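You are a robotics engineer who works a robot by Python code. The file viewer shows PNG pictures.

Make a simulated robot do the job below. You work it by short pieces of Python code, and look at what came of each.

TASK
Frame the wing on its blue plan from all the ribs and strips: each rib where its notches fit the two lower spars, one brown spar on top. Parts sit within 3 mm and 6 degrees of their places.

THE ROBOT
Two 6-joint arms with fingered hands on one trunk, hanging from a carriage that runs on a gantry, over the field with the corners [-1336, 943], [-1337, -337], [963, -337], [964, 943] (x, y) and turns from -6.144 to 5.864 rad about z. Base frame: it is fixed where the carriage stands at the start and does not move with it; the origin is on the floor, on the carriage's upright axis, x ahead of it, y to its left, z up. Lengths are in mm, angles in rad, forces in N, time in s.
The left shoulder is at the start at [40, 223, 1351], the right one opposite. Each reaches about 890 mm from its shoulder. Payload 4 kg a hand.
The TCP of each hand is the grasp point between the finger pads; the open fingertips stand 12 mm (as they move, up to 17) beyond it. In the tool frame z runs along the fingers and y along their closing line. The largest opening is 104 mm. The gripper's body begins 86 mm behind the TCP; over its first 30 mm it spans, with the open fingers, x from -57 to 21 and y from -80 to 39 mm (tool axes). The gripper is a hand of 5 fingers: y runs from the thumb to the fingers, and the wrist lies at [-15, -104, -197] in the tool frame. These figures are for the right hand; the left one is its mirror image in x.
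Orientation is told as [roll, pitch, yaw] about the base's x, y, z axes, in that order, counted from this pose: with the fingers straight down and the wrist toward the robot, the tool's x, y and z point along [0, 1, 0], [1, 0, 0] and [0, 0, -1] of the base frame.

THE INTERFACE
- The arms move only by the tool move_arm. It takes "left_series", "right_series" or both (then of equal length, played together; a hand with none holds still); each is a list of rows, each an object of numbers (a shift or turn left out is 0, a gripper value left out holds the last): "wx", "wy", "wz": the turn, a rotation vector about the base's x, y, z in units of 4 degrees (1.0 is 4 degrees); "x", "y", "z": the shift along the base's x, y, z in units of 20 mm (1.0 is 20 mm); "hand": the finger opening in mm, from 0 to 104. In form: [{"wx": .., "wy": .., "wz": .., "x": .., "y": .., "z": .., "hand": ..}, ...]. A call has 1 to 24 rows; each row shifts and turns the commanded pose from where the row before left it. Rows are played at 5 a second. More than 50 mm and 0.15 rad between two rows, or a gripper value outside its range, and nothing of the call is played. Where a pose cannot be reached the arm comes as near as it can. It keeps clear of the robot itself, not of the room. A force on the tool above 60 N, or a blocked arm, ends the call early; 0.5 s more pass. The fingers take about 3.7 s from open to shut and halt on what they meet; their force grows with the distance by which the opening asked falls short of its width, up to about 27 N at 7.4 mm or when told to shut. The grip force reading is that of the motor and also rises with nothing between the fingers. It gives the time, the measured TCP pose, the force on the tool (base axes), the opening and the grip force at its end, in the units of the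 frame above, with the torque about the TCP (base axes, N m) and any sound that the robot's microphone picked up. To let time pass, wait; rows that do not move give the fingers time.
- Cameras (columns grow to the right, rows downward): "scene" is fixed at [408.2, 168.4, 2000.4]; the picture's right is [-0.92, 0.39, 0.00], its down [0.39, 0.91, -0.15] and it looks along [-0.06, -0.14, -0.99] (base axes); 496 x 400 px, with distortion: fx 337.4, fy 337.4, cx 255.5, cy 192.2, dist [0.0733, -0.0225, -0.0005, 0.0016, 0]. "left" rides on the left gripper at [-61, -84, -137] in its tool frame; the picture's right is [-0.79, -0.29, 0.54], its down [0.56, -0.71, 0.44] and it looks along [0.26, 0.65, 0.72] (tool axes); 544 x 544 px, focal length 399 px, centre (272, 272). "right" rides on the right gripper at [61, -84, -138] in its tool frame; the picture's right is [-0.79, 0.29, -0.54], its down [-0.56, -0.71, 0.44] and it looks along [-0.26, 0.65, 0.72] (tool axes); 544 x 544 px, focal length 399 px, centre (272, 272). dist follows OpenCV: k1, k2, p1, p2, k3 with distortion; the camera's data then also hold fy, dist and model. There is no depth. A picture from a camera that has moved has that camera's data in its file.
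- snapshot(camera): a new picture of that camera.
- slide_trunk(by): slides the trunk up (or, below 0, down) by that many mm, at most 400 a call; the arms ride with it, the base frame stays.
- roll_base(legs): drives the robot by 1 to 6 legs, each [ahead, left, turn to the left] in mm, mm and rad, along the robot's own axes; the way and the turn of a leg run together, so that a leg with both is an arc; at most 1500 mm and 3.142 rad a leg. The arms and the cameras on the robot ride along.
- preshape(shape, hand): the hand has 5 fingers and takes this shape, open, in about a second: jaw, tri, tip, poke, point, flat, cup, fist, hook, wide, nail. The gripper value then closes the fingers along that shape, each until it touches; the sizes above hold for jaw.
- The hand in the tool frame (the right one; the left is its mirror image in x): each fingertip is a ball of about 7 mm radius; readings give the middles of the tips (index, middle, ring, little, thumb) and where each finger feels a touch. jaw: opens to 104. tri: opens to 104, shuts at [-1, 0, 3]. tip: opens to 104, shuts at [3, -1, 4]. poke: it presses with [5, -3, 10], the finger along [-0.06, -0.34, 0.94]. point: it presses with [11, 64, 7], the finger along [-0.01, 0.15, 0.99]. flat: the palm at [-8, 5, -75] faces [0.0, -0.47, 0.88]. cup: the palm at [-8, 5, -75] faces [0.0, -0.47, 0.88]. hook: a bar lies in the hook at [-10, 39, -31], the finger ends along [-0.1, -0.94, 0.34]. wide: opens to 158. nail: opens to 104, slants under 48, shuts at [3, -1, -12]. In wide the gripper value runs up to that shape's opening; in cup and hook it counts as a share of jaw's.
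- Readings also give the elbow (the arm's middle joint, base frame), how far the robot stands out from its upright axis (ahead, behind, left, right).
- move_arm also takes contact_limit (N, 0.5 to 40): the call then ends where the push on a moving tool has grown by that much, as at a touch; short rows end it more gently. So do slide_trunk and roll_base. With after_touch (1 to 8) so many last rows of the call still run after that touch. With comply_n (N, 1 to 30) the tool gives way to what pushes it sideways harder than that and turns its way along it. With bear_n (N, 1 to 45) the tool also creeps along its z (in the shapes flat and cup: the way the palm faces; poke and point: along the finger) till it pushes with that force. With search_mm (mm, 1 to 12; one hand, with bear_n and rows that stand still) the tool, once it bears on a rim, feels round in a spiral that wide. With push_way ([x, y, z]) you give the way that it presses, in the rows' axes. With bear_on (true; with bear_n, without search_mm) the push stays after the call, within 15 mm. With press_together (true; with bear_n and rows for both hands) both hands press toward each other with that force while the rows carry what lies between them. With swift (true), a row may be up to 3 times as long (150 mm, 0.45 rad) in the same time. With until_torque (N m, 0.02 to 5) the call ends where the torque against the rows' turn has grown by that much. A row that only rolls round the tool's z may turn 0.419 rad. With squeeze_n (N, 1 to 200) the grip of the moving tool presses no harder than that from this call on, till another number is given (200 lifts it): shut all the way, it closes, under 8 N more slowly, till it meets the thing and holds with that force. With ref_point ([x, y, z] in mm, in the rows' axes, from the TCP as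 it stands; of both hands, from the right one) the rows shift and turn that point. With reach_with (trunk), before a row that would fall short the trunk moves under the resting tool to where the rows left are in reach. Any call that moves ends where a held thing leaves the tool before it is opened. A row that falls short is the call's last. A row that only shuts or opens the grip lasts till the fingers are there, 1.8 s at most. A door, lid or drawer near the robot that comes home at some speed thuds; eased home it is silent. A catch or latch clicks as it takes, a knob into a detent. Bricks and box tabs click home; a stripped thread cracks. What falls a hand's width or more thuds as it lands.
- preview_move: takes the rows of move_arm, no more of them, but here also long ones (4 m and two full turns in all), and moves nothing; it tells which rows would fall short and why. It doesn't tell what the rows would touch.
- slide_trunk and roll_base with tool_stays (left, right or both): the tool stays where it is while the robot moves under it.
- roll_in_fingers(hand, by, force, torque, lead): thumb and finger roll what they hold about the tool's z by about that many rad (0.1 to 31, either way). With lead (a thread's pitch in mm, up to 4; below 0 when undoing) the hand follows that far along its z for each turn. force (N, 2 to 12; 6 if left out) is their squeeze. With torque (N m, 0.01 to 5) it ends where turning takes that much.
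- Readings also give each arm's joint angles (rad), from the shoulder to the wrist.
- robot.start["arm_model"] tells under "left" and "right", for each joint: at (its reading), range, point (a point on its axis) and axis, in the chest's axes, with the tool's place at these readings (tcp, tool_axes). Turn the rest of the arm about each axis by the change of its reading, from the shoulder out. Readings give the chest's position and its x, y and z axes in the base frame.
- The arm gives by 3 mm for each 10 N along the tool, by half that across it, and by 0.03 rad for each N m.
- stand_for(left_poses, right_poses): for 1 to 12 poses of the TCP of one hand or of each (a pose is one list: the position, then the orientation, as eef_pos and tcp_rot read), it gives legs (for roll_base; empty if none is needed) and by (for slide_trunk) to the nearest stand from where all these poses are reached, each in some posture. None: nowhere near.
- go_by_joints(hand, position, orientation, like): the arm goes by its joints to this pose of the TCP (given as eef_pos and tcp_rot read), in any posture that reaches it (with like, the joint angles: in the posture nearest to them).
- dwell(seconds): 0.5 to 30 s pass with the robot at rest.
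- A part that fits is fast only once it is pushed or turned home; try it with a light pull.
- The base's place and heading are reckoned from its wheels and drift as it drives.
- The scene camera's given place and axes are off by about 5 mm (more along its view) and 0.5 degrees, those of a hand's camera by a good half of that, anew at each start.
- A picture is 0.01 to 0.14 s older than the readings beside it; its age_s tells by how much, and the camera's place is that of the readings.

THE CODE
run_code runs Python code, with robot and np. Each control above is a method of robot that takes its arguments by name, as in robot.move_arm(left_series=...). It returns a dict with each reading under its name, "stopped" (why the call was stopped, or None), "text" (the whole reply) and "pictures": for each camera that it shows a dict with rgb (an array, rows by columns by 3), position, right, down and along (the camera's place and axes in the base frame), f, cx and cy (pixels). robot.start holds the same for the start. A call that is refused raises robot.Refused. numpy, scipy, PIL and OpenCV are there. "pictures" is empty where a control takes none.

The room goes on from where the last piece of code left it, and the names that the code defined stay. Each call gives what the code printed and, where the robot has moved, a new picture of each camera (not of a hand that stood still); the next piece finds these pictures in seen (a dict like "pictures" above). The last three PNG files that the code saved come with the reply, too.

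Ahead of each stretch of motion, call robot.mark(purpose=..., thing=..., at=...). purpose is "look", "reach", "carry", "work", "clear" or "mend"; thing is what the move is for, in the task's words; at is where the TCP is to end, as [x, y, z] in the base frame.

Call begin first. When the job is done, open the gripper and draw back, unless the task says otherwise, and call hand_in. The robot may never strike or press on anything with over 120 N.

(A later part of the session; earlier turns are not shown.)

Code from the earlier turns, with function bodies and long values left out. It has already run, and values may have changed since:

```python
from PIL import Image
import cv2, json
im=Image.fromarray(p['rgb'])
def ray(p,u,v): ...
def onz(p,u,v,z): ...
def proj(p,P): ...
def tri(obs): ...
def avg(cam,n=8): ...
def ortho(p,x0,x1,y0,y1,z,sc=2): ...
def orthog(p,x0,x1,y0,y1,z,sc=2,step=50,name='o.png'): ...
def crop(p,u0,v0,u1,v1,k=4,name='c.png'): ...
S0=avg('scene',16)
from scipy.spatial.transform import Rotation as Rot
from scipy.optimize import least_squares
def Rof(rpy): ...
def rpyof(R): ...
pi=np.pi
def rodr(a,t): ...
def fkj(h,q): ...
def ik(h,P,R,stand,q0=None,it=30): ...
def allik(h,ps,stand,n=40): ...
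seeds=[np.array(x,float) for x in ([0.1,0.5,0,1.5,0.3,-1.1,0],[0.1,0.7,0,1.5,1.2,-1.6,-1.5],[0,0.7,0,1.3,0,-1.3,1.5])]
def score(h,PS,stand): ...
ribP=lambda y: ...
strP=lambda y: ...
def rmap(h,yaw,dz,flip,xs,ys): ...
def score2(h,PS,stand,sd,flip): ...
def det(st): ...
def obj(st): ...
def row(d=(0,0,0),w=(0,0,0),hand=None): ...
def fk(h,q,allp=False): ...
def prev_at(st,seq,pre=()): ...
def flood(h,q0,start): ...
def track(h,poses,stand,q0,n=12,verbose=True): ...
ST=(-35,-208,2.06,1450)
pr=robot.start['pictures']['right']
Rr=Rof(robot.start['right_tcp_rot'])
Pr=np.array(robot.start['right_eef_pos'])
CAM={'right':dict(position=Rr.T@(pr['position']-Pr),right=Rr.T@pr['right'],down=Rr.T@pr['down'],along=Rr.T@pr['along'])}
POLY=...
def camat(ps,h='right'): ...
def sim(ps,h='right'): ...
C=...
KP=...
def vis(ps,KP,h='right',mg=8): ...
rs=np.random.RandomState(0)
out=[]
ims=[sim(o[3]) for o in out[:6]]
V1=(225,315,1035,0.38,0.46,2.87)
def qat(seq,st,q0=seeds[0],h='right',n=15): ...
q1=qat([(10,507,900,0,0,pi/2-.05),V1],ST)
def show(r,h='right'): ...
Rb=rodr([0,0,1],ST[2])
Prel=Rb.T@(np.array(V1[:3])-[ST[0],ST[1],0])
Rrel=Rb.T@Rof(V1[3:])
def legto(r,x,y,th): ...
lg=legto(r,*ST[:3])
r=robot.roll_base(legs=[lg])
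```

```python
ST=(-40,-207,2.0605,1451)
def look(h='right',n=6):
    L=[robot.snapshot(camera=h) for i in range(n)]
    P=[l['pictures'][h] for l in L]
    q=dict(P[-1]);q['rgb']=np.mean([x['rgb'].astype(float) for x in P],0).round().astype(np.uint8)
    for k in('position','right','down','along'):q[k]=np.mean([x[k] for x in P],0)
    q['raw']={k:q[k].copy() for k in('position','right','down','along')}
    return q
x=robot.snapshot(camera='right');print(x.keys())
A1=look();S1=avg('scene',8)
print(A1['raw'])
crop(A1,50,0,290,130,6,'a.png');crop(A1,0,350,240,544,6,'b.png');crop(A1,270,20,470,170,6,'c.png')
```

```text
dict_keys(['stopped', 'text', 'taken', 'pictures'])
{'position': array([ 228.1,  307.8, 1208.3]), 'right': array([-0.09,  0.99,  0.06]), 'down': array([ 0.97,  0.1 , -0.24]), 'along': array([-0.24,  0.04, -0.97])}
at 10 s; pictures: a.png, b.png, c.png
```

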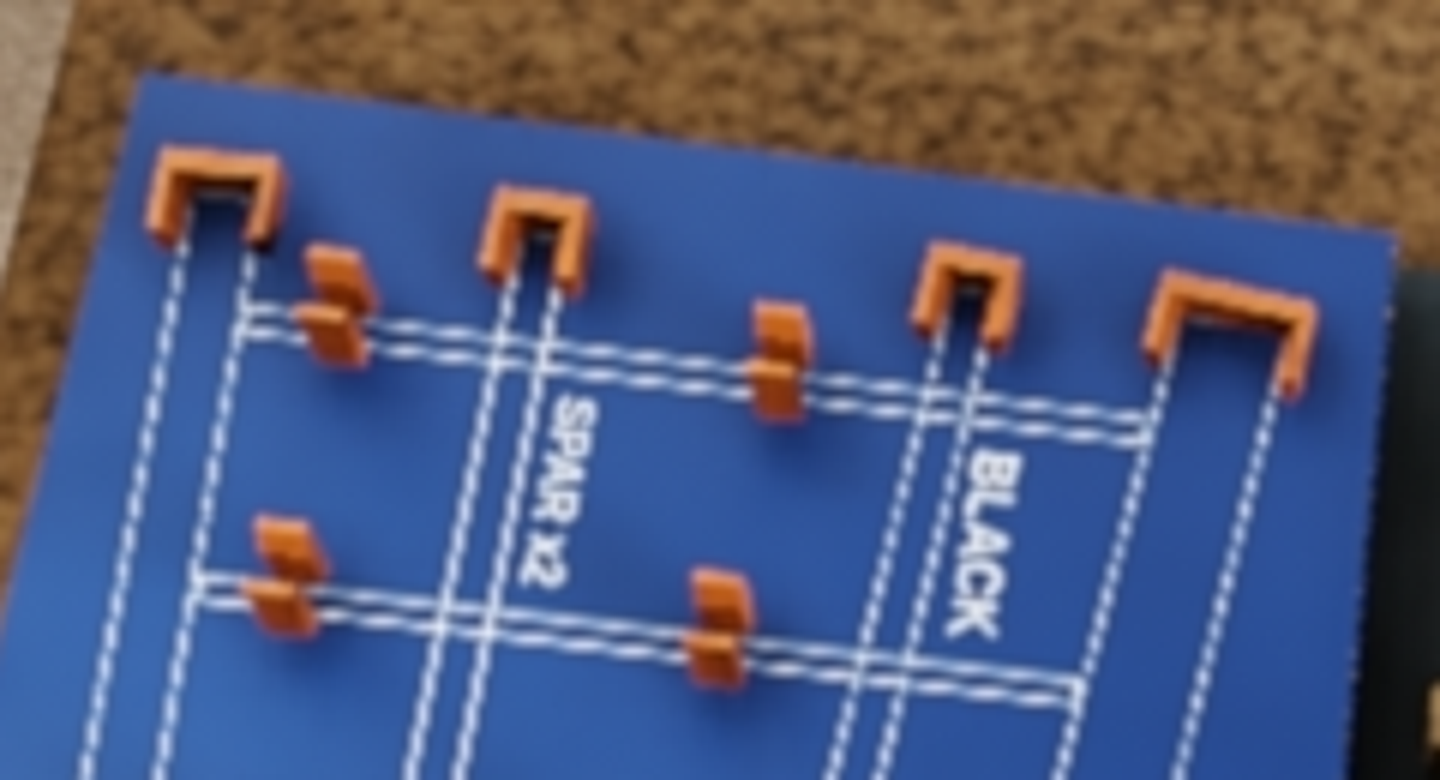

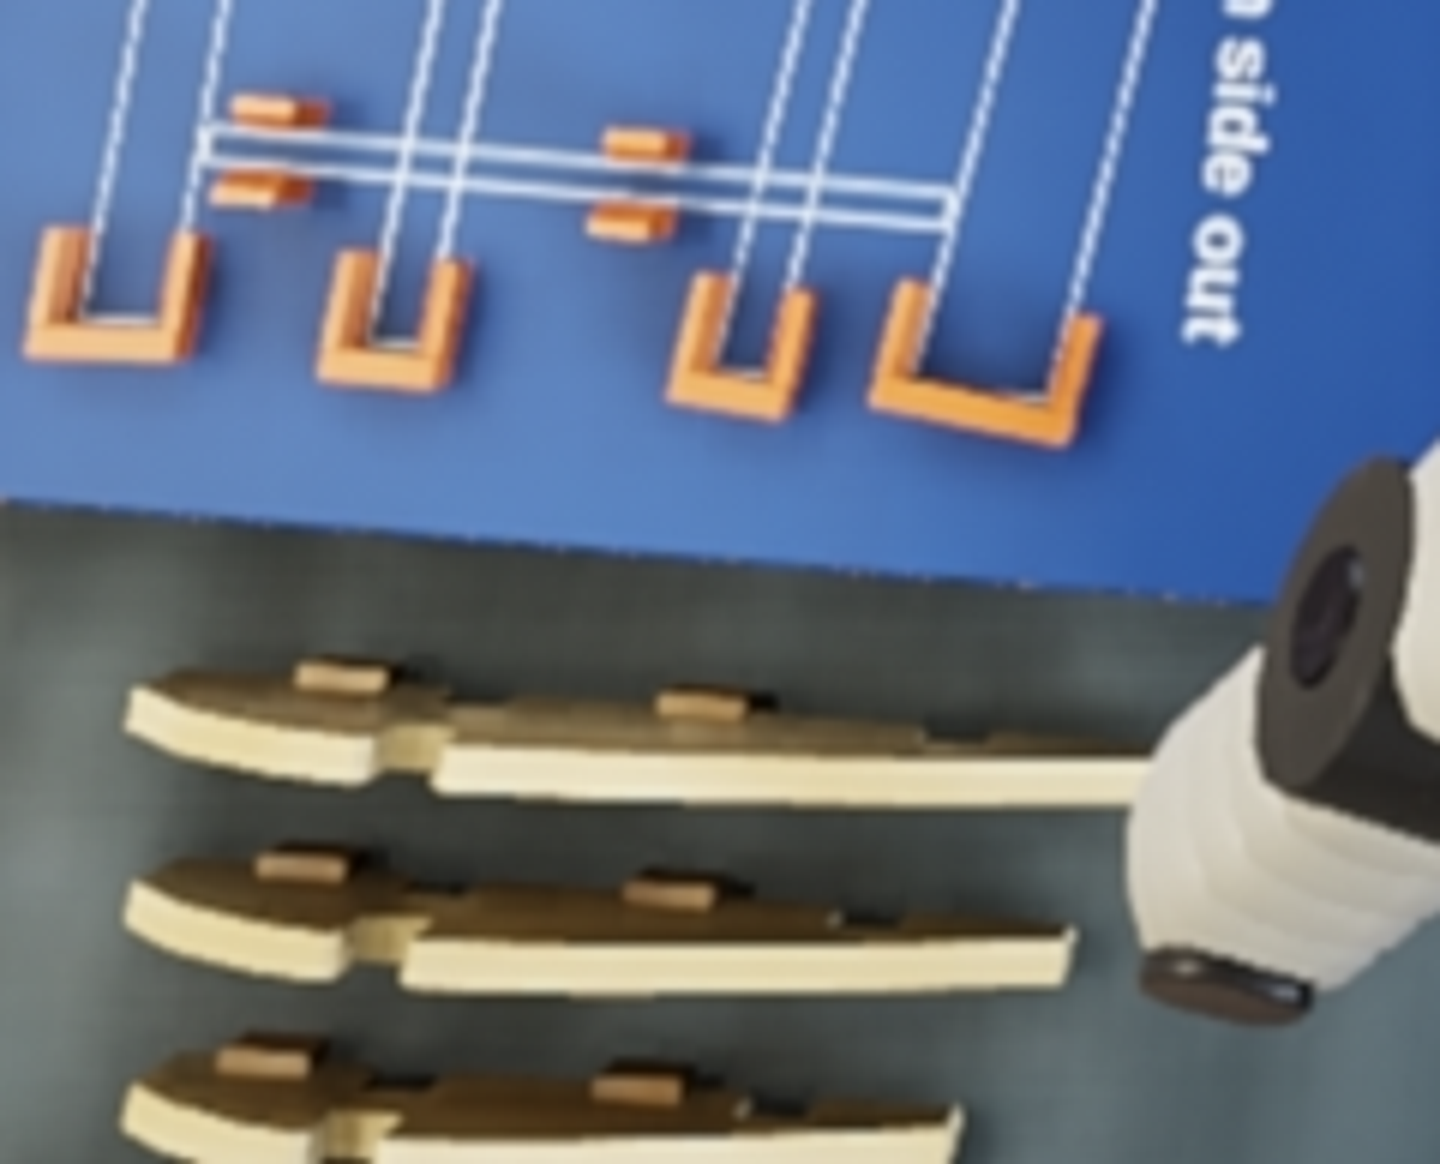

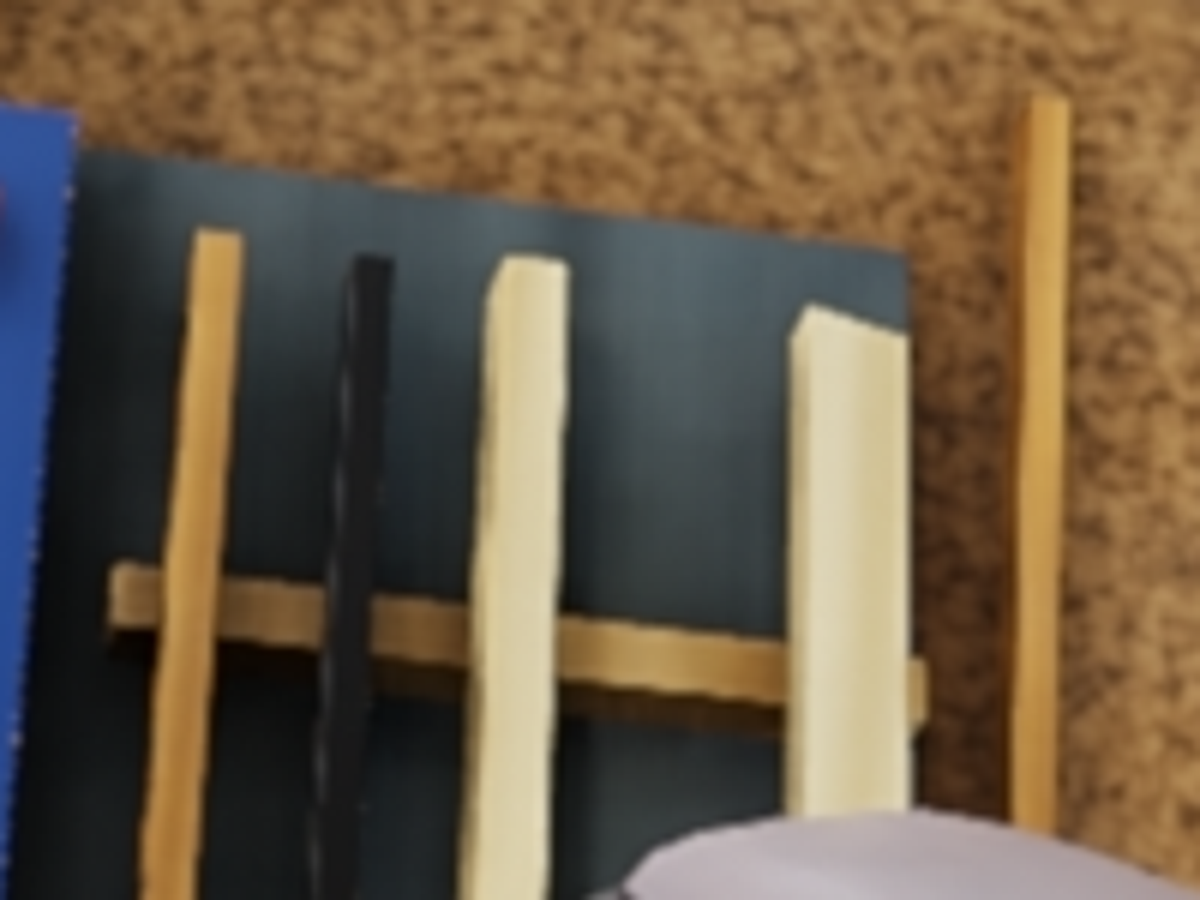

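```python
orthog(A1,-200,420,60,540,821,2.4,50,'o.png')
C=[(190,280,990,0.15,0.2,2.3),(180,250,980,0.1,0.2,2.1),(200,260,980,0.1,0.1,2.4),(130,270,950,0,0.1,1.8),(110,280,930,0,0,pi/2),(81,348,890,0,0,pi/2)]
for c in C:print(c,track('right',[C[-1],c,V1],ST,seeds[0],verbose=False))
ims=[sim(c) for c in C]
Image.fromarray(np.vstack([np.hstack(ims[:3]),np.hstack(ims[3:])])).resize((1224,816)).save('a.png')
```

```text
(190, 280, 990, 0.15, 0.2, 2.3) [0.45 0.07 0.07]
(180, 250, 980, 0.1, 0.2, 2.1) [0.45 0.14 0.03]
(200, 260, 980, 0.1, 0.1, 2.4) [ 0.45 -0.01 -0.01]
(130, 270, 950, 0, 0.1, 1.8) [0.45 0.38 0.23]
(110, 280, 930, 0, 0, 1.5707963267948966) [0.45 0.45 0.24]
(81, 348, 890, 0, 0, 1.5707963267948966) [0.45 0.45 0.27]
at 10 s; pictures: o.png, a.png
```

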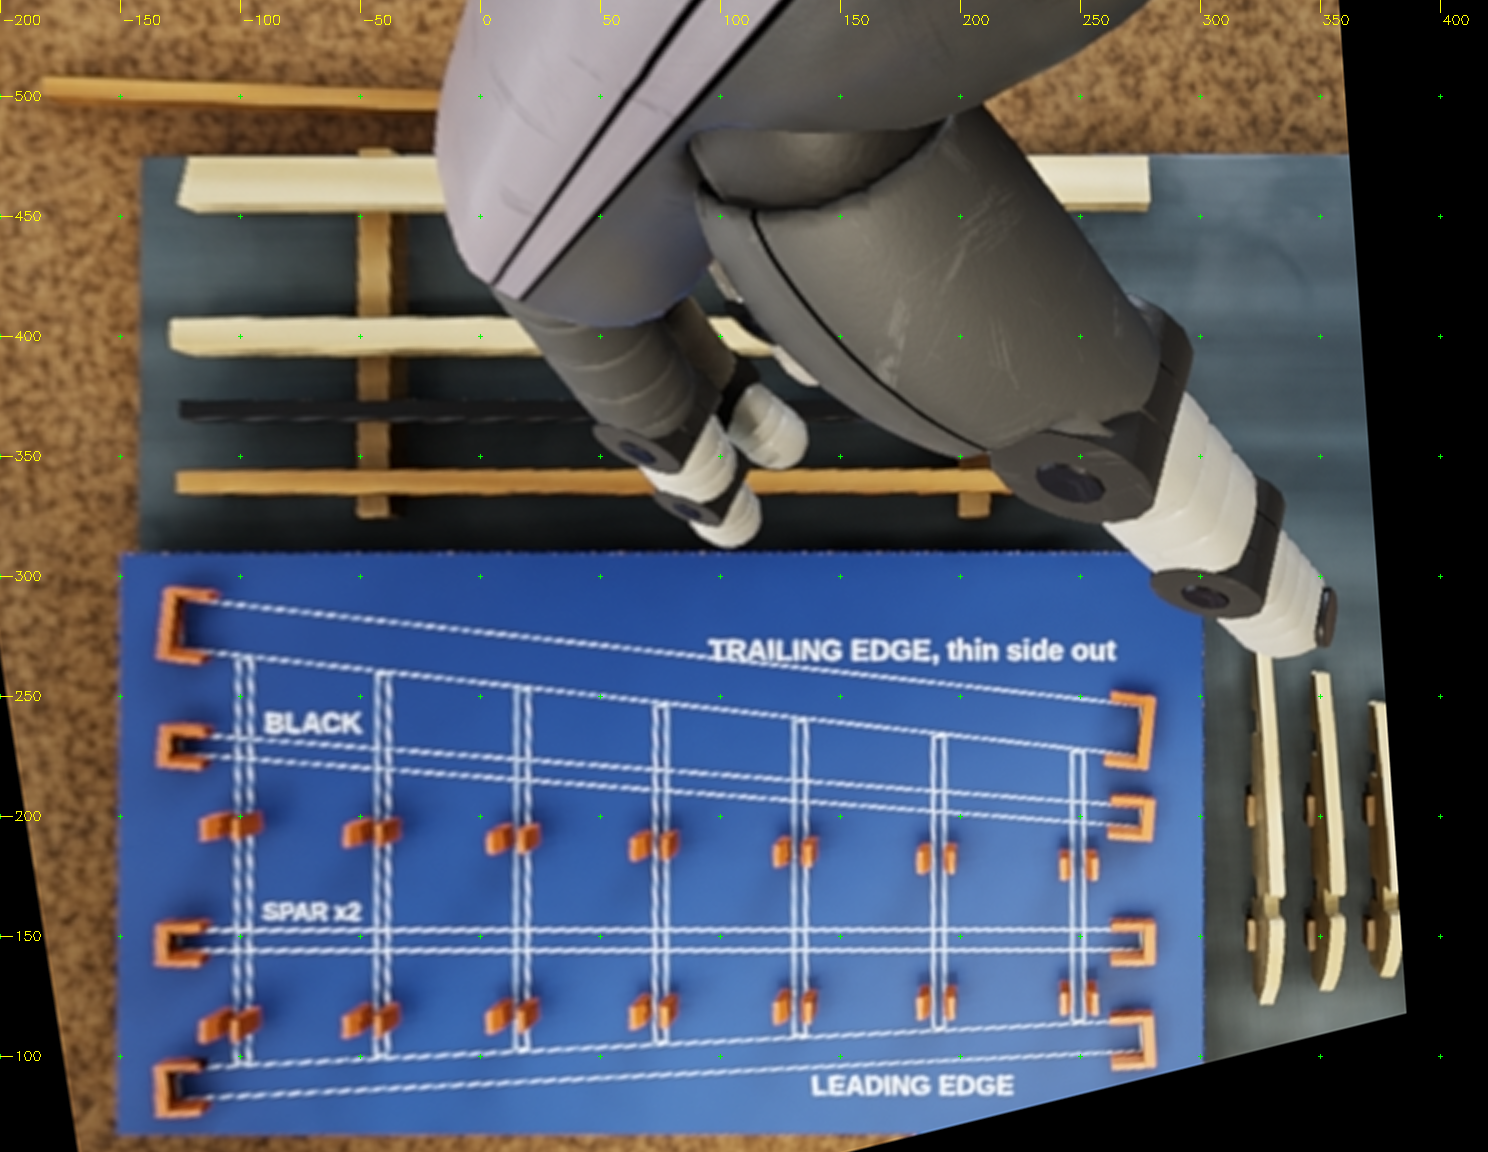

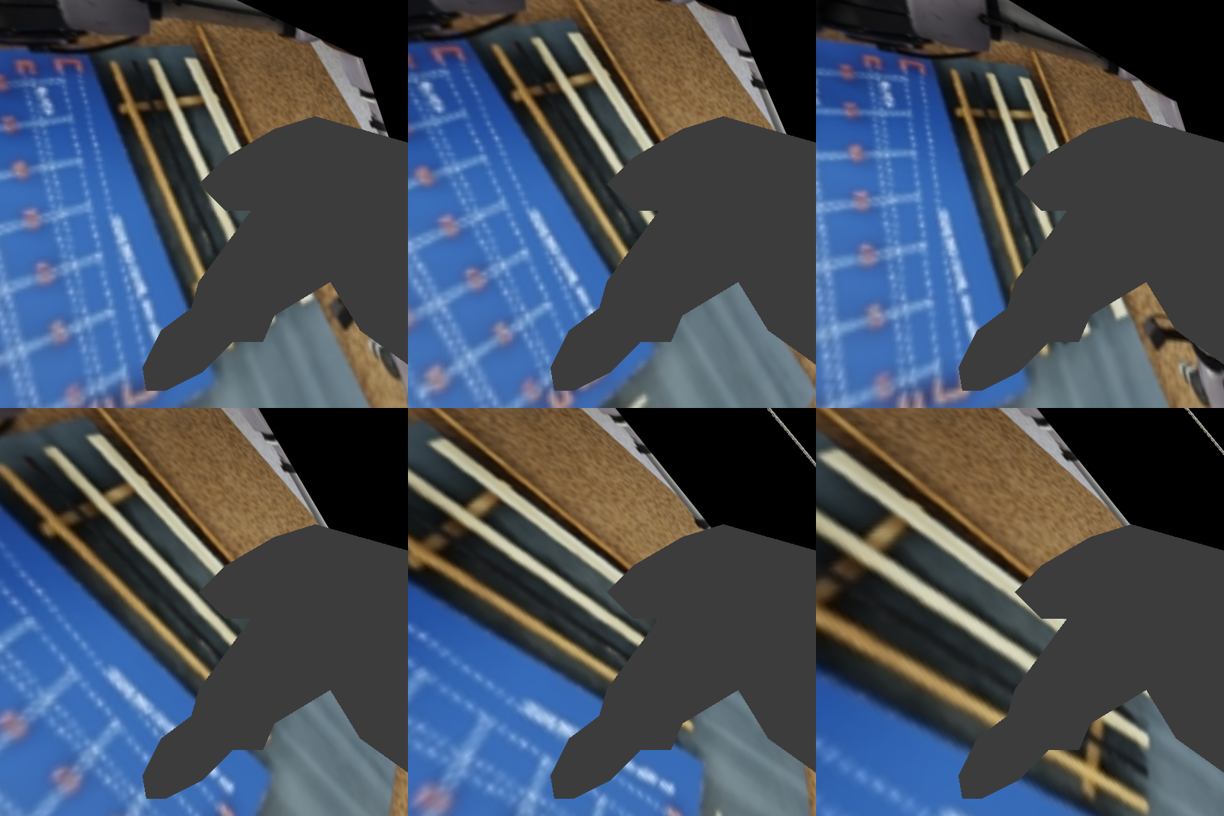

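```python
last=r
def pose(h='right'): return np.array(last[h+'_eef_pos'],float),Rof(last[h+'_tcp_rot'])
def mkrows(wps,h='right',hand=None,step=30,astep=0.11,tail=0,ease=True,nmin=1):
    P,R=pose(h);Ps=[P];Rs=[R]
    for w in wps: Ps.append(np.array(w[:3],float));Rs.append(Rof(w[3:6]) if len(w)>3 else Rs[-1])
    L=[max(np.linalg.norm(Ps[i+1]-Ps[i])/step,Rot.from_matrix(Rs[i+1]@Rs[i].T).magnitude()/astep,1e-6) for i in range(len(wps))]
    T=np.r_[0,np.cumsum(L)];n=int(min(24-tail,max(nmin,np.ceil(T[-1])+(1 if ease and T[-1]>1.5 else 0))))
    wt=np.ones(n)
    if ease and n>=3: wt[0]=wt[-1]=0.5
    ts=np.cumsum(wt)/wt.sum()*T[-1];rows=[]
    for t in ts:
        i=min(len(L)-1,np.searchsorted(T,t-1e-9)-1);f=(t-T[i])/L[i]
        P1=Ps[i]+(Ps[i+1]-Ps[i])*f;R1=Rot.from_rotvec(Rot.from_matrix(Rs[i+1]@Rs[i].T).as_rotvec()*f).as_matrix()@Rs[i]
        rows.append(row(P1-P,Rot.from_matrix(R1@R.T).as_rotvec(),hand));P,R=P1,R1
    return rows+[row(hand=hand) for i in range(tail)]
def play(rows,h='right',quiet=False,**kw):
    global last
    last=robot.move_arm(**{h+'_series':rows},**kw)
    if not quiet:show(last,h)
    return last
def go(wps,h='right',hand=None,step=30,astep=0.11,tail=0,ease=True,check=True,nmin=1,**kw):
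    if np.isscalar(wps[0]):wps=[wps]
    rows=mkrows(wps,h,hand,step,astep,tail,ease,nmin)
    if check:
        t=robot.preview_move(**{h+'_series':rows})['text']
        if 'short' in t.split('\n')[0] and 'none' not in t.split('\n')[0].lower() and 'no row' not in t.split('\n')[0].lower(): raise RuntimeError(t.split('\n')[0])
    return play(rows,h,**kw)
V2=(150,272,965,0.08,0.18,2.1);V3=(100,280,925,0,0,1.62)
print(track('right',[V3,V2,V1],ST,seeds[0],verbose=False))
print(robot.preview_move(right_series=mkrows([V2,V3]))['text'])
robot.mark(purpose='reach',thing='brown spar',at=[80,338,850])
last=robot.preshape(shape='tri',hand='right');show(last)
go(V2,hand=50);A2=look();print(last['right_fingertips'])
go(V3,hand=20);A3=look();print(last['right_fingertips'])
Image.fromarray(np.hstack([A2['rgb'],A3['rgb']])).resize((1632,816),Image.BICUBIC).save('a.png')
```

```text
[0.46 0.3  0.22]
every row is in reach
right fingertips at the last pose, as now bent (base frame): [[87.0, 338.0, 923.0], [108.0, 340.0, 922.0], [129.0, 341.0, 926.0], [153.0, 338.0, 944.0], [104.0, 221.0, 924.0]]
t 10.7 stop None P [219.0, 315.8, 1034.7] rot [0.381, 0.459, 2.869] F [-0.1, 0.2, 0.4] T [0.01, 0.0, -0.01] open 103.9 grip 0.1
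t 13.0 stop None P [151.1, 269.6, 965.9] rot [0.08, 0.182, 2.105] F [-0.2, 0.1, 0.3] T [0.0, 0.02, -0.04] open 49.3 grip 0.1
    ["right joints allow a turn about the tool's z of: [1.745, -1.745]"]
[[7.6, 31.5, 3.4], [-10.9, 32.3, 5.1], [-26.1, -7.7, -54.6], [-42.5, -10.1, -61.7], [0.1, -33.1, 3.1]]
t 14.7 stop None P [100.9, 281.5, 925.2] rot [0.004, -0.004, 1.618] F [-0.3, 0.0, 0.0] T [0.0, 0.03, -0.01] open 20.2 grip 0.0
    ["right joints allow a turn about the tool's z of: [1.745, -2.443]"]
[[7.3, 17.4, 4.5], [-10.5, 17.2, 4.2], [-26.1, -7.7, -54.6], [-42.5, -10.1, -61.7], [0.1, -17.6, 2.6]]
at 15 s; pictures: scene, right, a.png
```

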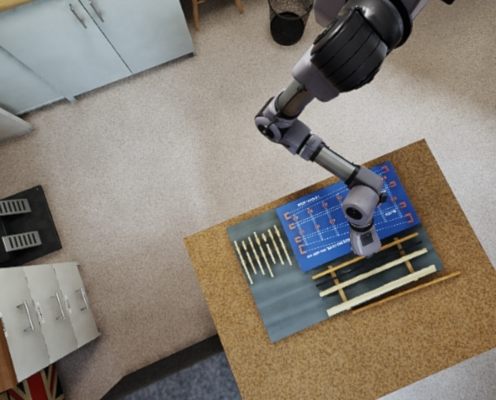

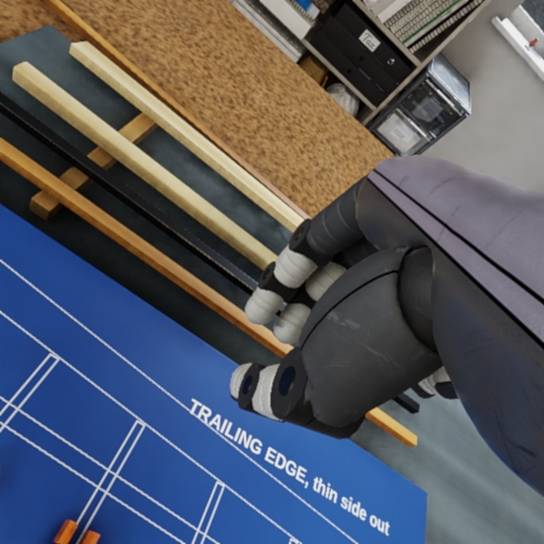

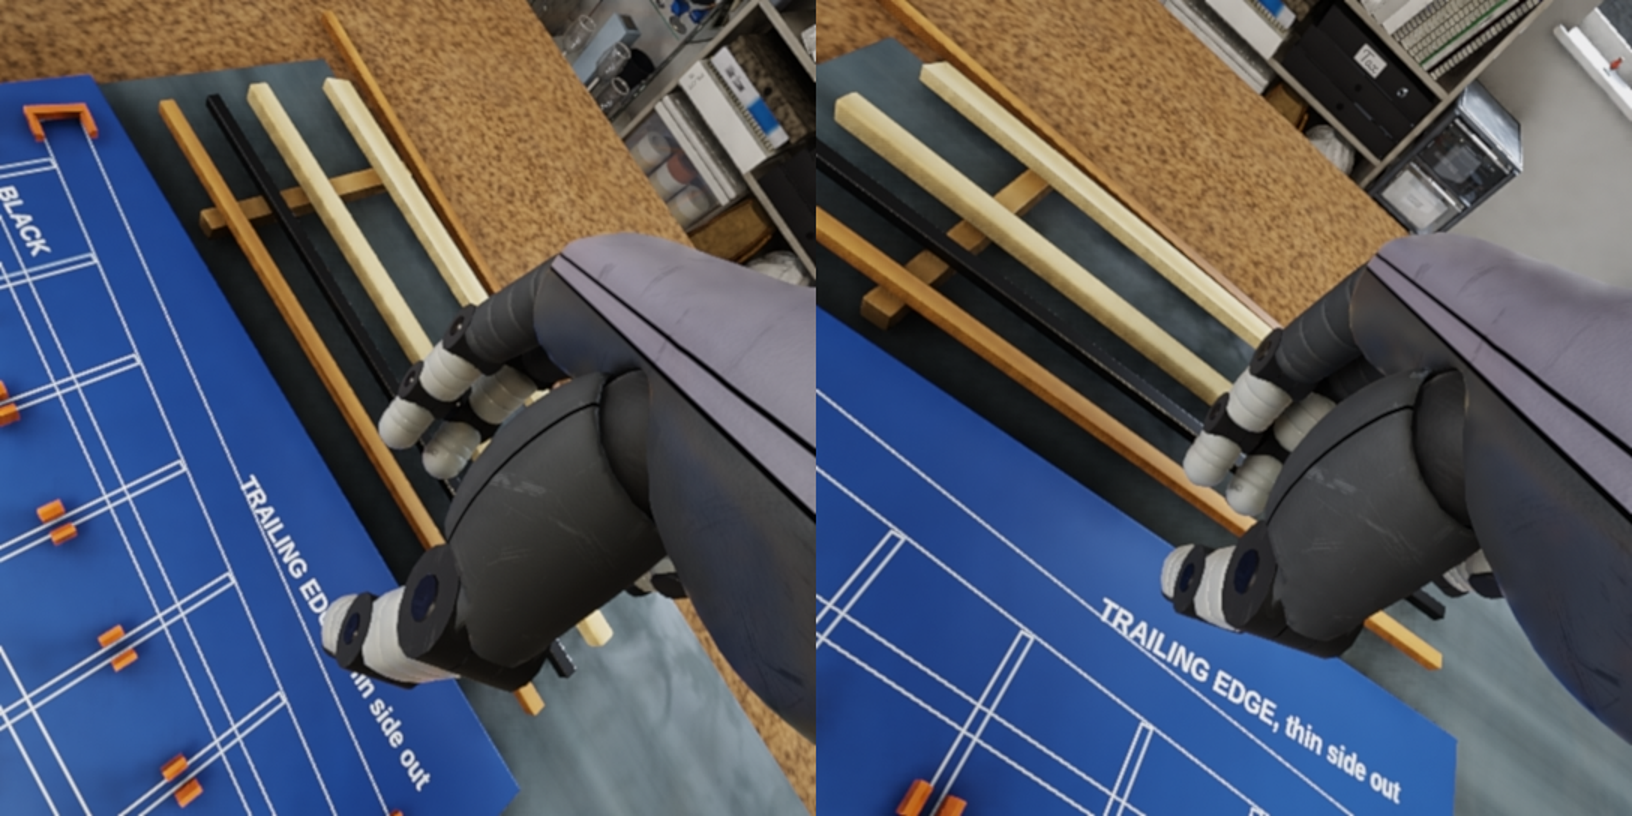

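```python
from scipy.ndimage import map_coordinates, gaussian_filter
def o2p(u,v,z=831):
    P=np.array([-200+u/2.4,540-v/2.4,821]);c=A1['raw']['position'];return (c+(P-c)*(z-c[2])/(821-c[2]))[:2]
ORG=o2p(661,940.5)   # middle rib x main spar
def ln(a,b):
    a=o2p(*a)-ORG;b=o2p(*b)-ORG;s=(b[1]-a[1])/(b[0]-a[0]);return a[1]-s*a[0],s
init=[ln((205,747.5),(1110,813)),ln((212,628),(1108,727)),ln((205,1082.5),(1110,1036.5))];print(ORG,init)
# shape: pitch, ribw, sparw, (y,slope,w) for black, TE, LE
SH=np.array([56.4,5.7,8.3,*init[0],8.2,*init[1],21,*init[2],12.7])
PL=np.array([ORG[0],ORG[1],831,0.])
def segs(SH):
    p,rw,sw,by,bs,bw,ty,ts,tw,ly,ls,lw=SH;out=[]
    for y,s,w in((0,0,sw),(by,bs,bw),(ty,ts,tw),(ly,ls,lw)):
        for sg in(-1,1):out.append(((-178,y+sg*w/2-178*s),(178,y+sg*w/2+178*s)))
    for k in range(-3,4):
        for sg in(-1,1):
            x=k*p+sg*rw/2;out.append(((x,ly+lw/2+ls*x),(x,ty-tw/2+ts*x)))
    return np.array(out)
def p2w(xy,PL_=None,dz=0):
    q=PL if PL_ is None else PL_
    xy=np.atleast_2d(xy);c,s=np.cos(q[3]),np.sin(q[3])
    return np.stack([q[0]+c*xy[:,0]-s*xy[:,1],q[1]+s*xy[:,0]+c*xy[:,1],np.full(len(xy),q[2]+dz)],-1)
HE=np.zeros(6);FOC=398.7
def corr(p,he=None,dv=np.zeros(6)):
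    he=(HE if he is None else he)+dv
    w=p['raw'];M=np.stack([w['right'],w['down'],w['along']],1);U,_,Vt=np.linalg.svd(M);M=U@Vt
    M2=M@cv2.Rodrigues(he[3:])[0];q=dict(p)
    q.update(position=w['position']+M@he[:3],right=M2[:,0],down=M2[:,1],along=M2[:,2]);return q
def ridge(p,PL_=None,rad=2.4):
    S=segs(SH);rgb=p['rgb'].astype(float);g=rgb[...,0];out=[]
    for i,(a,b) in enumerate(S):
        L=np.linalg.norm(b-a);d=(b-a)/L;nn=np.array([-d[1],d[0]])
        for t in np.arange(3,L-3,4.):
            c=a+d*t
            others=S[8:] if i<8 else S[:8]
            dd=others[:,1]-others[:,0];dist=np.abs(dd[:,0]*(c-others[:,0])[:,1]-dd[:,1]*(c-others[:,0])[:,0])/np.linalg.norm(dd,axis=1)
            if dist.min()<4.5:continue
            o=np.linspace(-rad,rad,25);al=np.linspace(-2,2,7)
            G=c+o[:,None,None]*nn+al[None,:,None]*d
            uv=proj(p,p2w(G.reshape(-1,2),PL_))
            if uv.min()<1 or uv.max()>542 or np.dot(p2w(c,PL_)[0]-p['position'],p['along'])<10:continue
            pr=np.stack([map_coordinates(rgb[...,k],[uv[:,1],uv[:,0]],order=1).reshape(25,7).mean(1) for k in range(3)],1)
            w=pr[:,0]+pr[:,1];k=w.argmax()
            if k<3 or k>21:continue
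            k0=w[:k].argmin();k1=k+w[k:].argmin();base=max(w[k0],w[k1])
            if w[k]-base<50 or min(pr[k0,2]-pr[k0,0],pr[k1,2]-pr[k1,0])<30 or pr[k,2]<pr[k,0]-5:continue
            ww=np.clip(w-(base+0.35*(w[k]-base)),0,None);ww[:k0]=0;ww[k1:]=0
            oc=(ww*o).sum()/ww.sum()
            out.append((i,*proj(p,p2w(c+oc*nn,PL_))[0]))
    return np.array(out)
def lres(p,ob,SH_,PL_):
    S=segs(SH_);a=p2w(S[:,0],PL_)-p['position'];b=p2w(S[:,1],PL_)-p['position']
    n=np.cross(a,b)@np.stack([p['right'],p['down'],p['along']],1);n/=np.linalg.norm(n[:,:2],axis=1)[:,None]
    n=n[ob[:,0].astype(int)]
    return n[:,0]*(ob[:,1]-p['cx'])+n[:,1]*(ob[:,2]-p['cy'])+n[:,2]*p['f']
def draw(p,lines,k=2,name=None,box=None,col=(0,255,0),im=None):
    u0,v0,u1,v1=box or (0,0,p['rgb'].shape[1],p['rgb'].shape[0])
    if im is None: im=np.array(Image.fromarray(p['rgb']).crop((u0,v0,u1,v1)).resize(((u1-u0)*k,(v1-v0)*k),Image.BICUBIC))
    for l in lines:
        l=np.array(l,float)
        for a,b in zip(l[:-1],l[1:]):
            X=a+np.linspace(0,1,12)[:,None]*(b-a);X=X[(X-p['position'])@p['along']>20]
            if len(X)<2:continue
            uv=((proj(p,X)-[u0,v0]+.5)*k-.5)
            cv2.polylines(im,[np.round(uv*16).astype(np.int32)],False,col,1,cv2.LINE_AA,4)
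    if name:Image.fromarray(im).save(name)
    return im
print(tri([(A1,190.5,266),(A2,154,385),(A3,220.5,484)]),tri([(A1,205,212),(A2,122,310),(A3,141,422)]),tri([(A1,175.5,323),(A2,187.5,463),(A3,295,540)]))
print(tri([(A1,421,62),(A2,217,40),(A3,50,25)]))
Image.fromarray(np.hstack([draw(p,[p2w(s) for s in segs(SH)],1) for p in (A1,A2,A3)])).save('a.png')
```

```text
[ 79.36 152.25] [(np.float64(64.9440025838798), np.float64(-0.07237569060773472)), (np.float64(106.70906674278122), np.float64(-0.11049107142857145)), (np.float64(-48.23089134343206), np.float64(0.050828729281767925))]
(array([138.5 , 247.67, 846.85]), [2.614769480193207, 0.9287980906369903, 2.679881801580802]) (array([ 84.75, 253.78, 848.25]), [2.079356357200672, 0.8724892862977045, 2.5999311989640312]) (array([191.78, 241.89, 847.01]), [2.9321944343071444, 1.6249740836602113, 2.7527585432131114])
(array([-127.75,  469.08,  835.81]), [0.8240897743811123, 0.4818343947876863, 1.2935409753595382])
at 15 s; pictures: a.png
```

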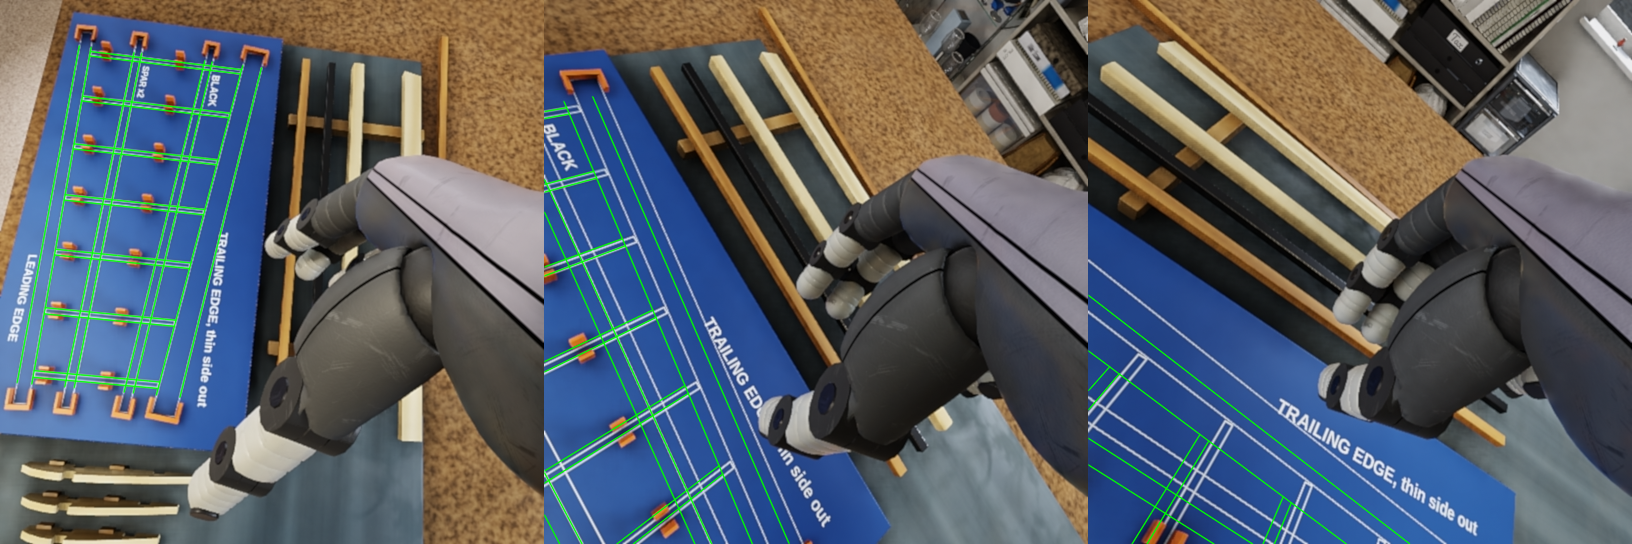

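```python
OB1=ridge(A1);print(len(OB1))
man=[[(0,205,212),(1,190.5,266),(2,175.5,323)],[(0,122,310),(1,154,385),(2,187.5,463),(-1,91,240),(-2,62,173),(-3,35,108)],[(-1,56,356),(0,141,422),(1,220.5,484),(2,295,540)]]
def BA(views,obs,man=None,sp=0.25,sr=0.0015,verbose=True,extra=None):
    global HE,PL,SH,DV,COV
    n=len(views)
    def f(x):
        he,pl,sh=x[:6],x[6:10],x[10:22];dv=x[22:].reshape(n,6);R=[he[:3]/2.5,he[3:]/0.006,(dv[:,:3]/sp).ravel(),(dv[:,3:]/sr).ravel()]
        for i,p in enumerate(views):
            q=corr(p,he,dv[i])
            if obs[i] is not None and len(obs[i]):
                e=lres(q,obs[i],sh,pl)/0.3;R.append(e/np.sqrt(np.sqrt(1+e*e/2)))
            if man:
                m=np.array(man[i]);X=p2w(np.stack([m[:,0]*sh[0],sh[6]-sh[8]/2+sh[7]*m[:,0]*sh[0]],1),pl);R.append((proj(q,X)-m[:,1:]).ravel())
        if extra:R.append(extra(he,pl,sh))
        return np.concatenate(R)
    s=least_squares(f,np.r_[HE,PL,SH,np.zeros(6*n)],x_scale='jac');x=s.x
    HE,PL,SH,DV=x[:6],x[6:10],x[10:22],x[22:].reshape(n,6);COV=np.linalg.inv(s.jac.T@s.jac);sd=np.sqrt(np.diag(COV))
    if verbose:
        print('HE',HE[:3],HE[3:]*1e3,'sd',sd[:3],sd[3:6]*1e3);print('PL',PL[:3],PL[3]*1e3,'sd',sd[6:9],sd[9]*1e3);print('SH',SH.round(4).tolist())
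        for i,p in enumerate(views):
            e=lres(corr(p,HE,DV[i]),obs[i],SH,PL) if obs[i] is not None and len(obs[i]) else np.zeros(1)
            print(i,len(e),'med %.2f'%np.median(np.abs(e)),DV[i,:3],DV[i,3:]*1e3)
VW=[A1,A2,A3]
BA(VW,[OB1,None,None],man)
for it in range(2):
    OBS=[ridge(corr(p,HE,DV[i])) for i,p in enumerate(VW)];BA(VW,OBS,verbose=it==1)
Image.fromarray(np.hstack([draw(corr(p,HE,DV[i]),[p2w(s) for s in segs(SH)],1) for i,p in enumerate(VW)])).save('a.png')
```

```text
723
HE [ 1.1   2.33 -1.52] [-1.41  7.34  1.15] sd [1.27 2.18 2.32] [1.56 2.21 5.11]
PL [ 87.29 162.63 845.15] -2.464764576961459 sd [1.69 2.55 3.62] 5.410443288681923
SH [54.3067, 4.4966, 7.9214, 62.323, -0.0767, 7.8935, 102.5392, -0.112, 19.7513, -46.5064, 0.0491, 11.8428]
0 723 med 0.03 [-0.06  0.06  0.09] [-0.46 -0.11 -0.12]
1 1 med 0.00 [ 0.2  -0.06 -0.04] [0.5  1.82 0.18]
2 1 med 0.00 [-0.13  0.02 -0.07] [-0.13 -1.25  0.01]
HE [ 1.63  2.61 -2.47] [-1.36  6.48 -2.75] sd [1.13 1.91 2.12] [1.47 1.87 3.12]
PL [ 88.   162.68 845.15] 0.4792955608791551 sd [1.35 2.05 2.95] 3.5224566289262826
SH [54.3998, 4.4782, 7.9259, 62.4146, -0.0769, 7.9139, 102.7019, -0.1122, 19.7833, -46.5824, 0.049, 11.8564]
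0 713 med 0.03 [-0.07  0.12  0.23] [-0.57  0.54  0.89]
1 327 med 0.03 [ 0.29 -0.12 -0.27] [ 0.32  1.47 -0.25]
2 152 med 0.02 [-0.2   0.02  0.02] [ 0.17 -1.61 -0.81]
at 15 s; pictures: a.png
```

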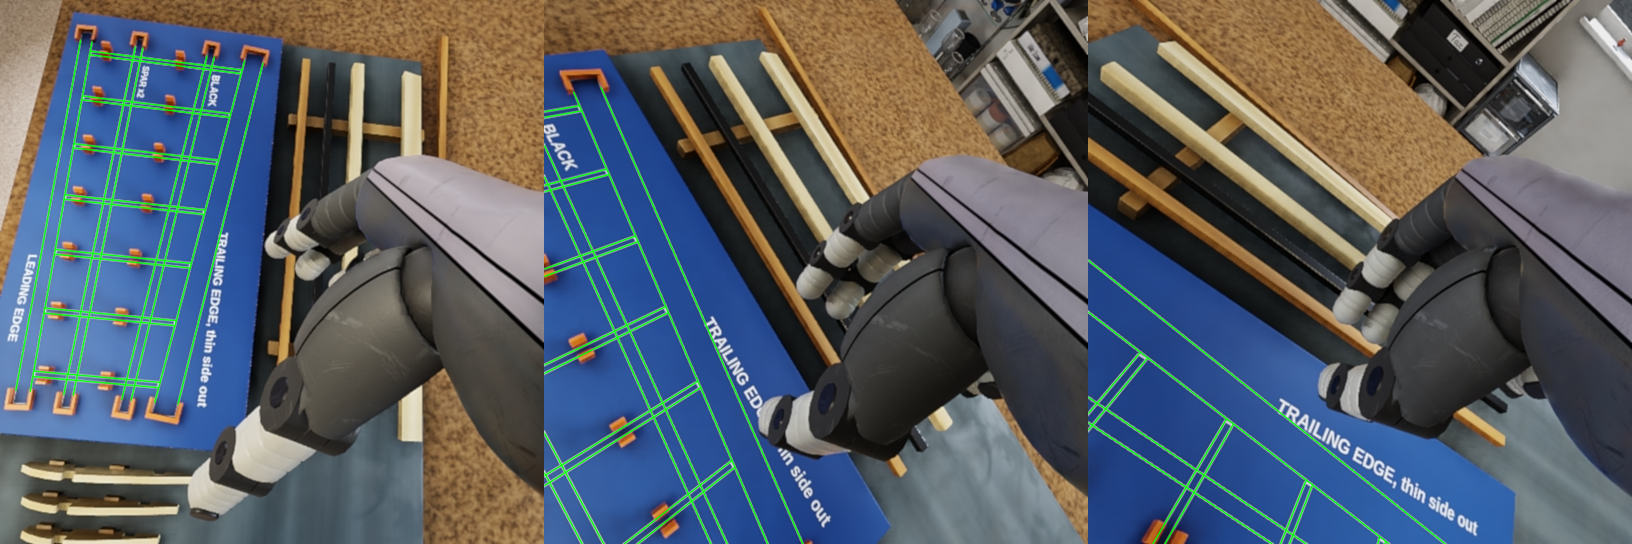

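```python
RD=[([219.0, 315.7, 1034.7],[0.381, 0.459, 2.869]),([151.1, 269.6, 965.9],[0.08, 0.182, 2.105]),([100.9, 281.5, 925.2],[0.004, -0.004, 1.618])]
for p,(P,o) in zip(VW,RD):
    R=Rof(o);print(R.T@(p['raw']['position']-P),(R.T@p['raw']['along']).round(4).tolist(),(R.T@p['raw']['right']).round(4).tolist())
q=last['pictures']['right'];print(q['position'],A3['raw']['position'],seen['right']['position'])
BA(VW,OBS,extra=lambda he,pl,sh:np.array([(sh[0]-55)/0.02]),sp=0.5)
c3=corr(A3);P,R=pose()
tips=P+np.array(last['right_fingertips'])@R.T
def circ(c,p,r=7):
    d=c-p['position'];d/=np.linalg.norm(d);a=np.cross(d,[0,0,1.]);a/=np.linalg.norm(a);b=np.cross(d,a);t=np.linspace(0,2*pi,25)
    return c+r*(np.cos(t)[:,None]*a+np.sin(t)[:,None]*b)
im=draw(c3,[circ(t,c3) for t in tips],6,None,(200,240,380,440));draw(A3,[circ(t,A3) for t in tips],6,'a.png',(200,240,380,440),(255,0,0),im);
Pf,Rf=fk('right',last['right_joint angles']);Ax=np.array(last['chest axes']).T;print(Ax@Pf+last['chest position'],rpyof(Ax@Rf).round(4).tolist(),last['chest position'])
```

```text
[  60.87  -86.68 -138.07] [-0.2559, 0.6468, 0.7183] [-0.7886, 0.2901, -0.5421]
[  60.05  -83.96 -137.79] [-0.2568, 0.6466, 0.7183] [-0.7895, 0.2883, -0.5417]
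[  60.45  -82.72 -137.69] [-0.2591, 0.6465, 0.7177] [-0.7891, 0.2867, -0.5432]
Traceback (most recent call last):
  File "code22", line 5, in <module>
    q=last['pictures']['right'];print(q['position'],A3['raw']['position'],seen['right']['position'])
      ~~~~~~~~~~~~~~~~^^^^^^^^^
KeyError: 'right'
at 15 s; pictures: none, as the robot has not moved
```

```python
CT=np.array([60.6,-84,-137.8])
MT=np.stack([[-0.789,0.2885,-0.542],np.cross([-0.257,0.6466,0.718],[-0.789,0.2885,-0.542]),[-0.257,0.6466,0.718]],1);U,_,Vt=np.linalg.svd(MT);MT=U@Vt
def tcpof(w):
    M=np.stack([w['right'],w['down'],w['along']],1);U,_,Vt=np.linalg.svd(M);R=U@Vt@MT.T;return w['position']-R@CT,R
T=[tcpof(p['raw']) for p in VW]
for (P,R),(Pm,o) in zip(T,RD):print(P,rpyof(R).round(4).tolist(),Pm,o)
print('cmd',np.array(V2[:3])-[219.0,315.8,1034.7],'cam',T[1][0]-T[0][0],'read',np.array(RD[1][0])-RD[0][0])
print('cmd',np.array(V3[:3])-RD[1][0],'cam',T[2][0]-T[1][0],'read',np.array(RD[2][0])-RD[1][0])
Pf,Rf=fk('right',last['right_joint angles']);Ax=np.array(last['chest axes']).T;print('fk',Ax@Pf+last['chest position'],rpyof(Ax@Rf).round(4).tolist(),last['chest position'],last['robot x, y, heading'])
print([robot.snapshot(camera='right')['pictures']['right']['position'] for i in range(3)])
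BA(VW,OBS,extra=lambda he,pl,sh:np.array([(sh[0]-55)/0.02]),sp=0.5)
c3=corr(A3);P,R=T[2]
tips=P+np.array(last['right_fingertips'])@R.T
def circ(c,p,r=7):
    d=c-p['position'];d/=np.linalg.norm(d);a=np.cross(d,[0,0,1.]);a/=np.linalg.norm(a);b=np.cross(d,a);t=np.linspace(0,2*pi,25)
    return c+r*(np.cos(t)[:,None]*a+np.sin(t)[:,None]*b)
im=draw(c3,[circ(t,c3) for t in tips],6,None,(200,240,380,440));draw(A3,[circ(t,A3) for t in tips],6,'a.png',(200,240,380,440),(255,0,0),im);
```

```text
[ 221.02  314.85 1036.2 ] [0.3817, 0.4587, 2.871] [219.0, 315.7, 1034.7] [0.381, 0.459, 2.869]
[151.52 269.85 965.82] [0.0805, 0.1821, 2.1047] [151.1, 269.6, 965.9] [0.08, 0.182, 2.105]
[101.32 282.74 925.2 ] [0.0029, -0.0044, 1.616] [100.9, 281.5, 925.2] [0.004, -0.004, 1.618]
cmd [-69.  -43.8 -69.7] cam [-69.5  -45.   -70.39] read [-67.9 -46.1 -68.8]
cmd [-51.1  10.4 -40.9] cam [-50.2   12.89 -40.62] read [-50.2  11.9 -40.7]
fk [100.75 282.71 924.89] [0.0023, -0.0049, 1.6181] [-39.7, -207.2, 1451.1] [-40.1, -206.6, 2.061]
[array([  45. ,  195.5, 1062.8]), array([  45. ,  195.5, 1062.8]), array([  45. ,  195.5, 1062.8])]
HE [ 0.38  4.03 -3.68] [-1.53  6.28 -2.52] sd [0.82 1.75 1.85] [1.47 1.89 3.21]
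PL [ 88.06 159.98 842.15] 0.26185293340328825 sd [1.47 0.65 2.21] 3.6248124555111105
SH [54.9989, 4.5275, 8.013, 63.103, -0.0769, 8.0002, 103.8276, -0.1122, 19.997, -47.0897, 0.0491, 11.9865]
0 713 med 0.03 [0.02 0.12 0.13] [-0.03  0.65  1.04]
1 327 med 0.03 [ 0.42 -0.15 -0.31] [-0.03  0.79 -0.13]
2 152 med 0.02 [-0.42  0.18  0.03] [-0.04 -1.04 -1.06]
at 15 s; pictures: a.png
```

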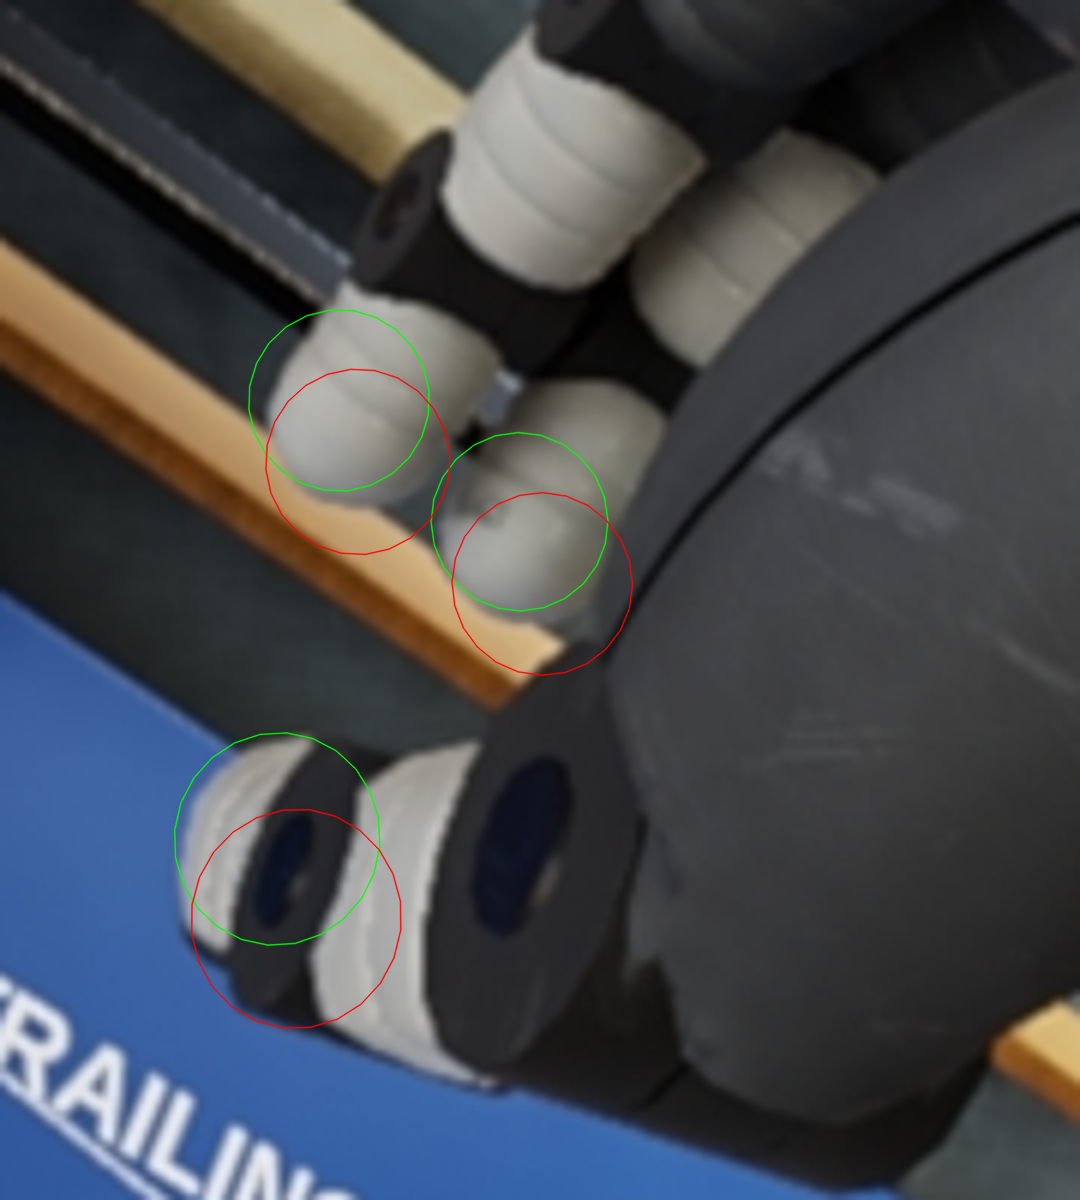

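```python
TIPOBS=[(np.array(last['right_fingertips'])[[0,1,4]],np.array([(259.3,308.7),(287.2,328.6),(246.9,381.8)]),np.array([1,1,2.5]))]
def camtool(he=None):
    return corr(dict(raw=dict(position=CT,right=MT[:,0],down=MT[:,1],along=MT[:,2]),f=398.7,cx=272,cy=272),he)
def ex(he,pl,sh):
    c=camtool(he);return np.concatenate([[(sh[0]-55)/0.02]]+[((proj(c,X)-uv)/s[:,None]).ravel() for X,uv,s in TIPOBS])
BA(VW,OBS,extra=ex,sp=0.6)
C1,C2,C3=[corr(p,HE,DV[i]) for i,p in enumerate(VW)]
def tiles(items,k=8,r=24,name='a.png',cols=4,lines=None):
    T=[]
    for p,u,v in items:
        u0=int(np.clip(round(u)-r,0,p['rgb'].shape[1]-2*r));v0=int(np.clip(round(v)-r,0,p['rgb'].shape[0]-2*r))
        im=draw(p,lines or [],k,None,(u0,v0,u0+2*r,v0+2*r))
        for a in range(-(-u0//10)*10,u0+2*r,10):x=int((a-u0+.5)*k);cv2.line(im,(x,0),(x,8),(255,255,255),1);cv2.putText(im,str(a),(x+2,18),0,0.4,(255,255,255),1)
        for a in range(-(-v0//10)*10,v0+2*r,10):y=int((a-v0+.5)*k);cv2.line(im,(0,y),(8,y),(255,255,255),1);cv2.putText(im,str(a),(9,y+4),0,0.4,(255,255,255),1)
        im[-1]=255;im[:,-1]=255;T.append(im)
    while len(T)%cols:T.append(0*T[0])
    Image.fromarray(np.vstack([np.hstack(T[i:i+cols]) for i in range(0,len(T),cols)])).save(name)
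print(tri([(C1,421,62),(C2,217,40),(C3,50,25)]))
tiles([(C1,312,66),(C2,115,75),(C2,360,458),(C3,408,430),(C1,352,72),(C2,160,68),(C3,24,72),(C2,392,420),(C1,412,76),(C2,222,58),(C3,76,48),(C1,412,432)])
```

```text
HE [-0.46  2.81 -4.34] [-1.93  6.44 -1.57] sd [0.43 0.46 1.16] [1.41 1.88 3.05]
PL [ 86.66 159.59 842.83] -0.9042901480495016 sd [0.69 0.65 1.14] 3.419350552019206
SH [54.9997, 4.5277, 8.0122, 63.1008, -0.0769, 7.9999, 103.8228, -0.1122, 19.9952, -47.0806, 0.0491, 11.984]
0 713 med 0.03 [ 0.34 -0.04  0.37] [0.33 1.05 1.18]
1 327 med 0.02 [ 0.55 -0.12 -0.31] [-0.16  0.83 -0.05]
2 152 med 0.02 [-0.36  0.49 -0.29] [-0.49 -0.82 -1.24]
(array([-134.38,  478.06,  826.61]), [0.6035621102825101, 1.0408233919687957, 0.6190332907519871])
at 15 s; pictures: a.png
```

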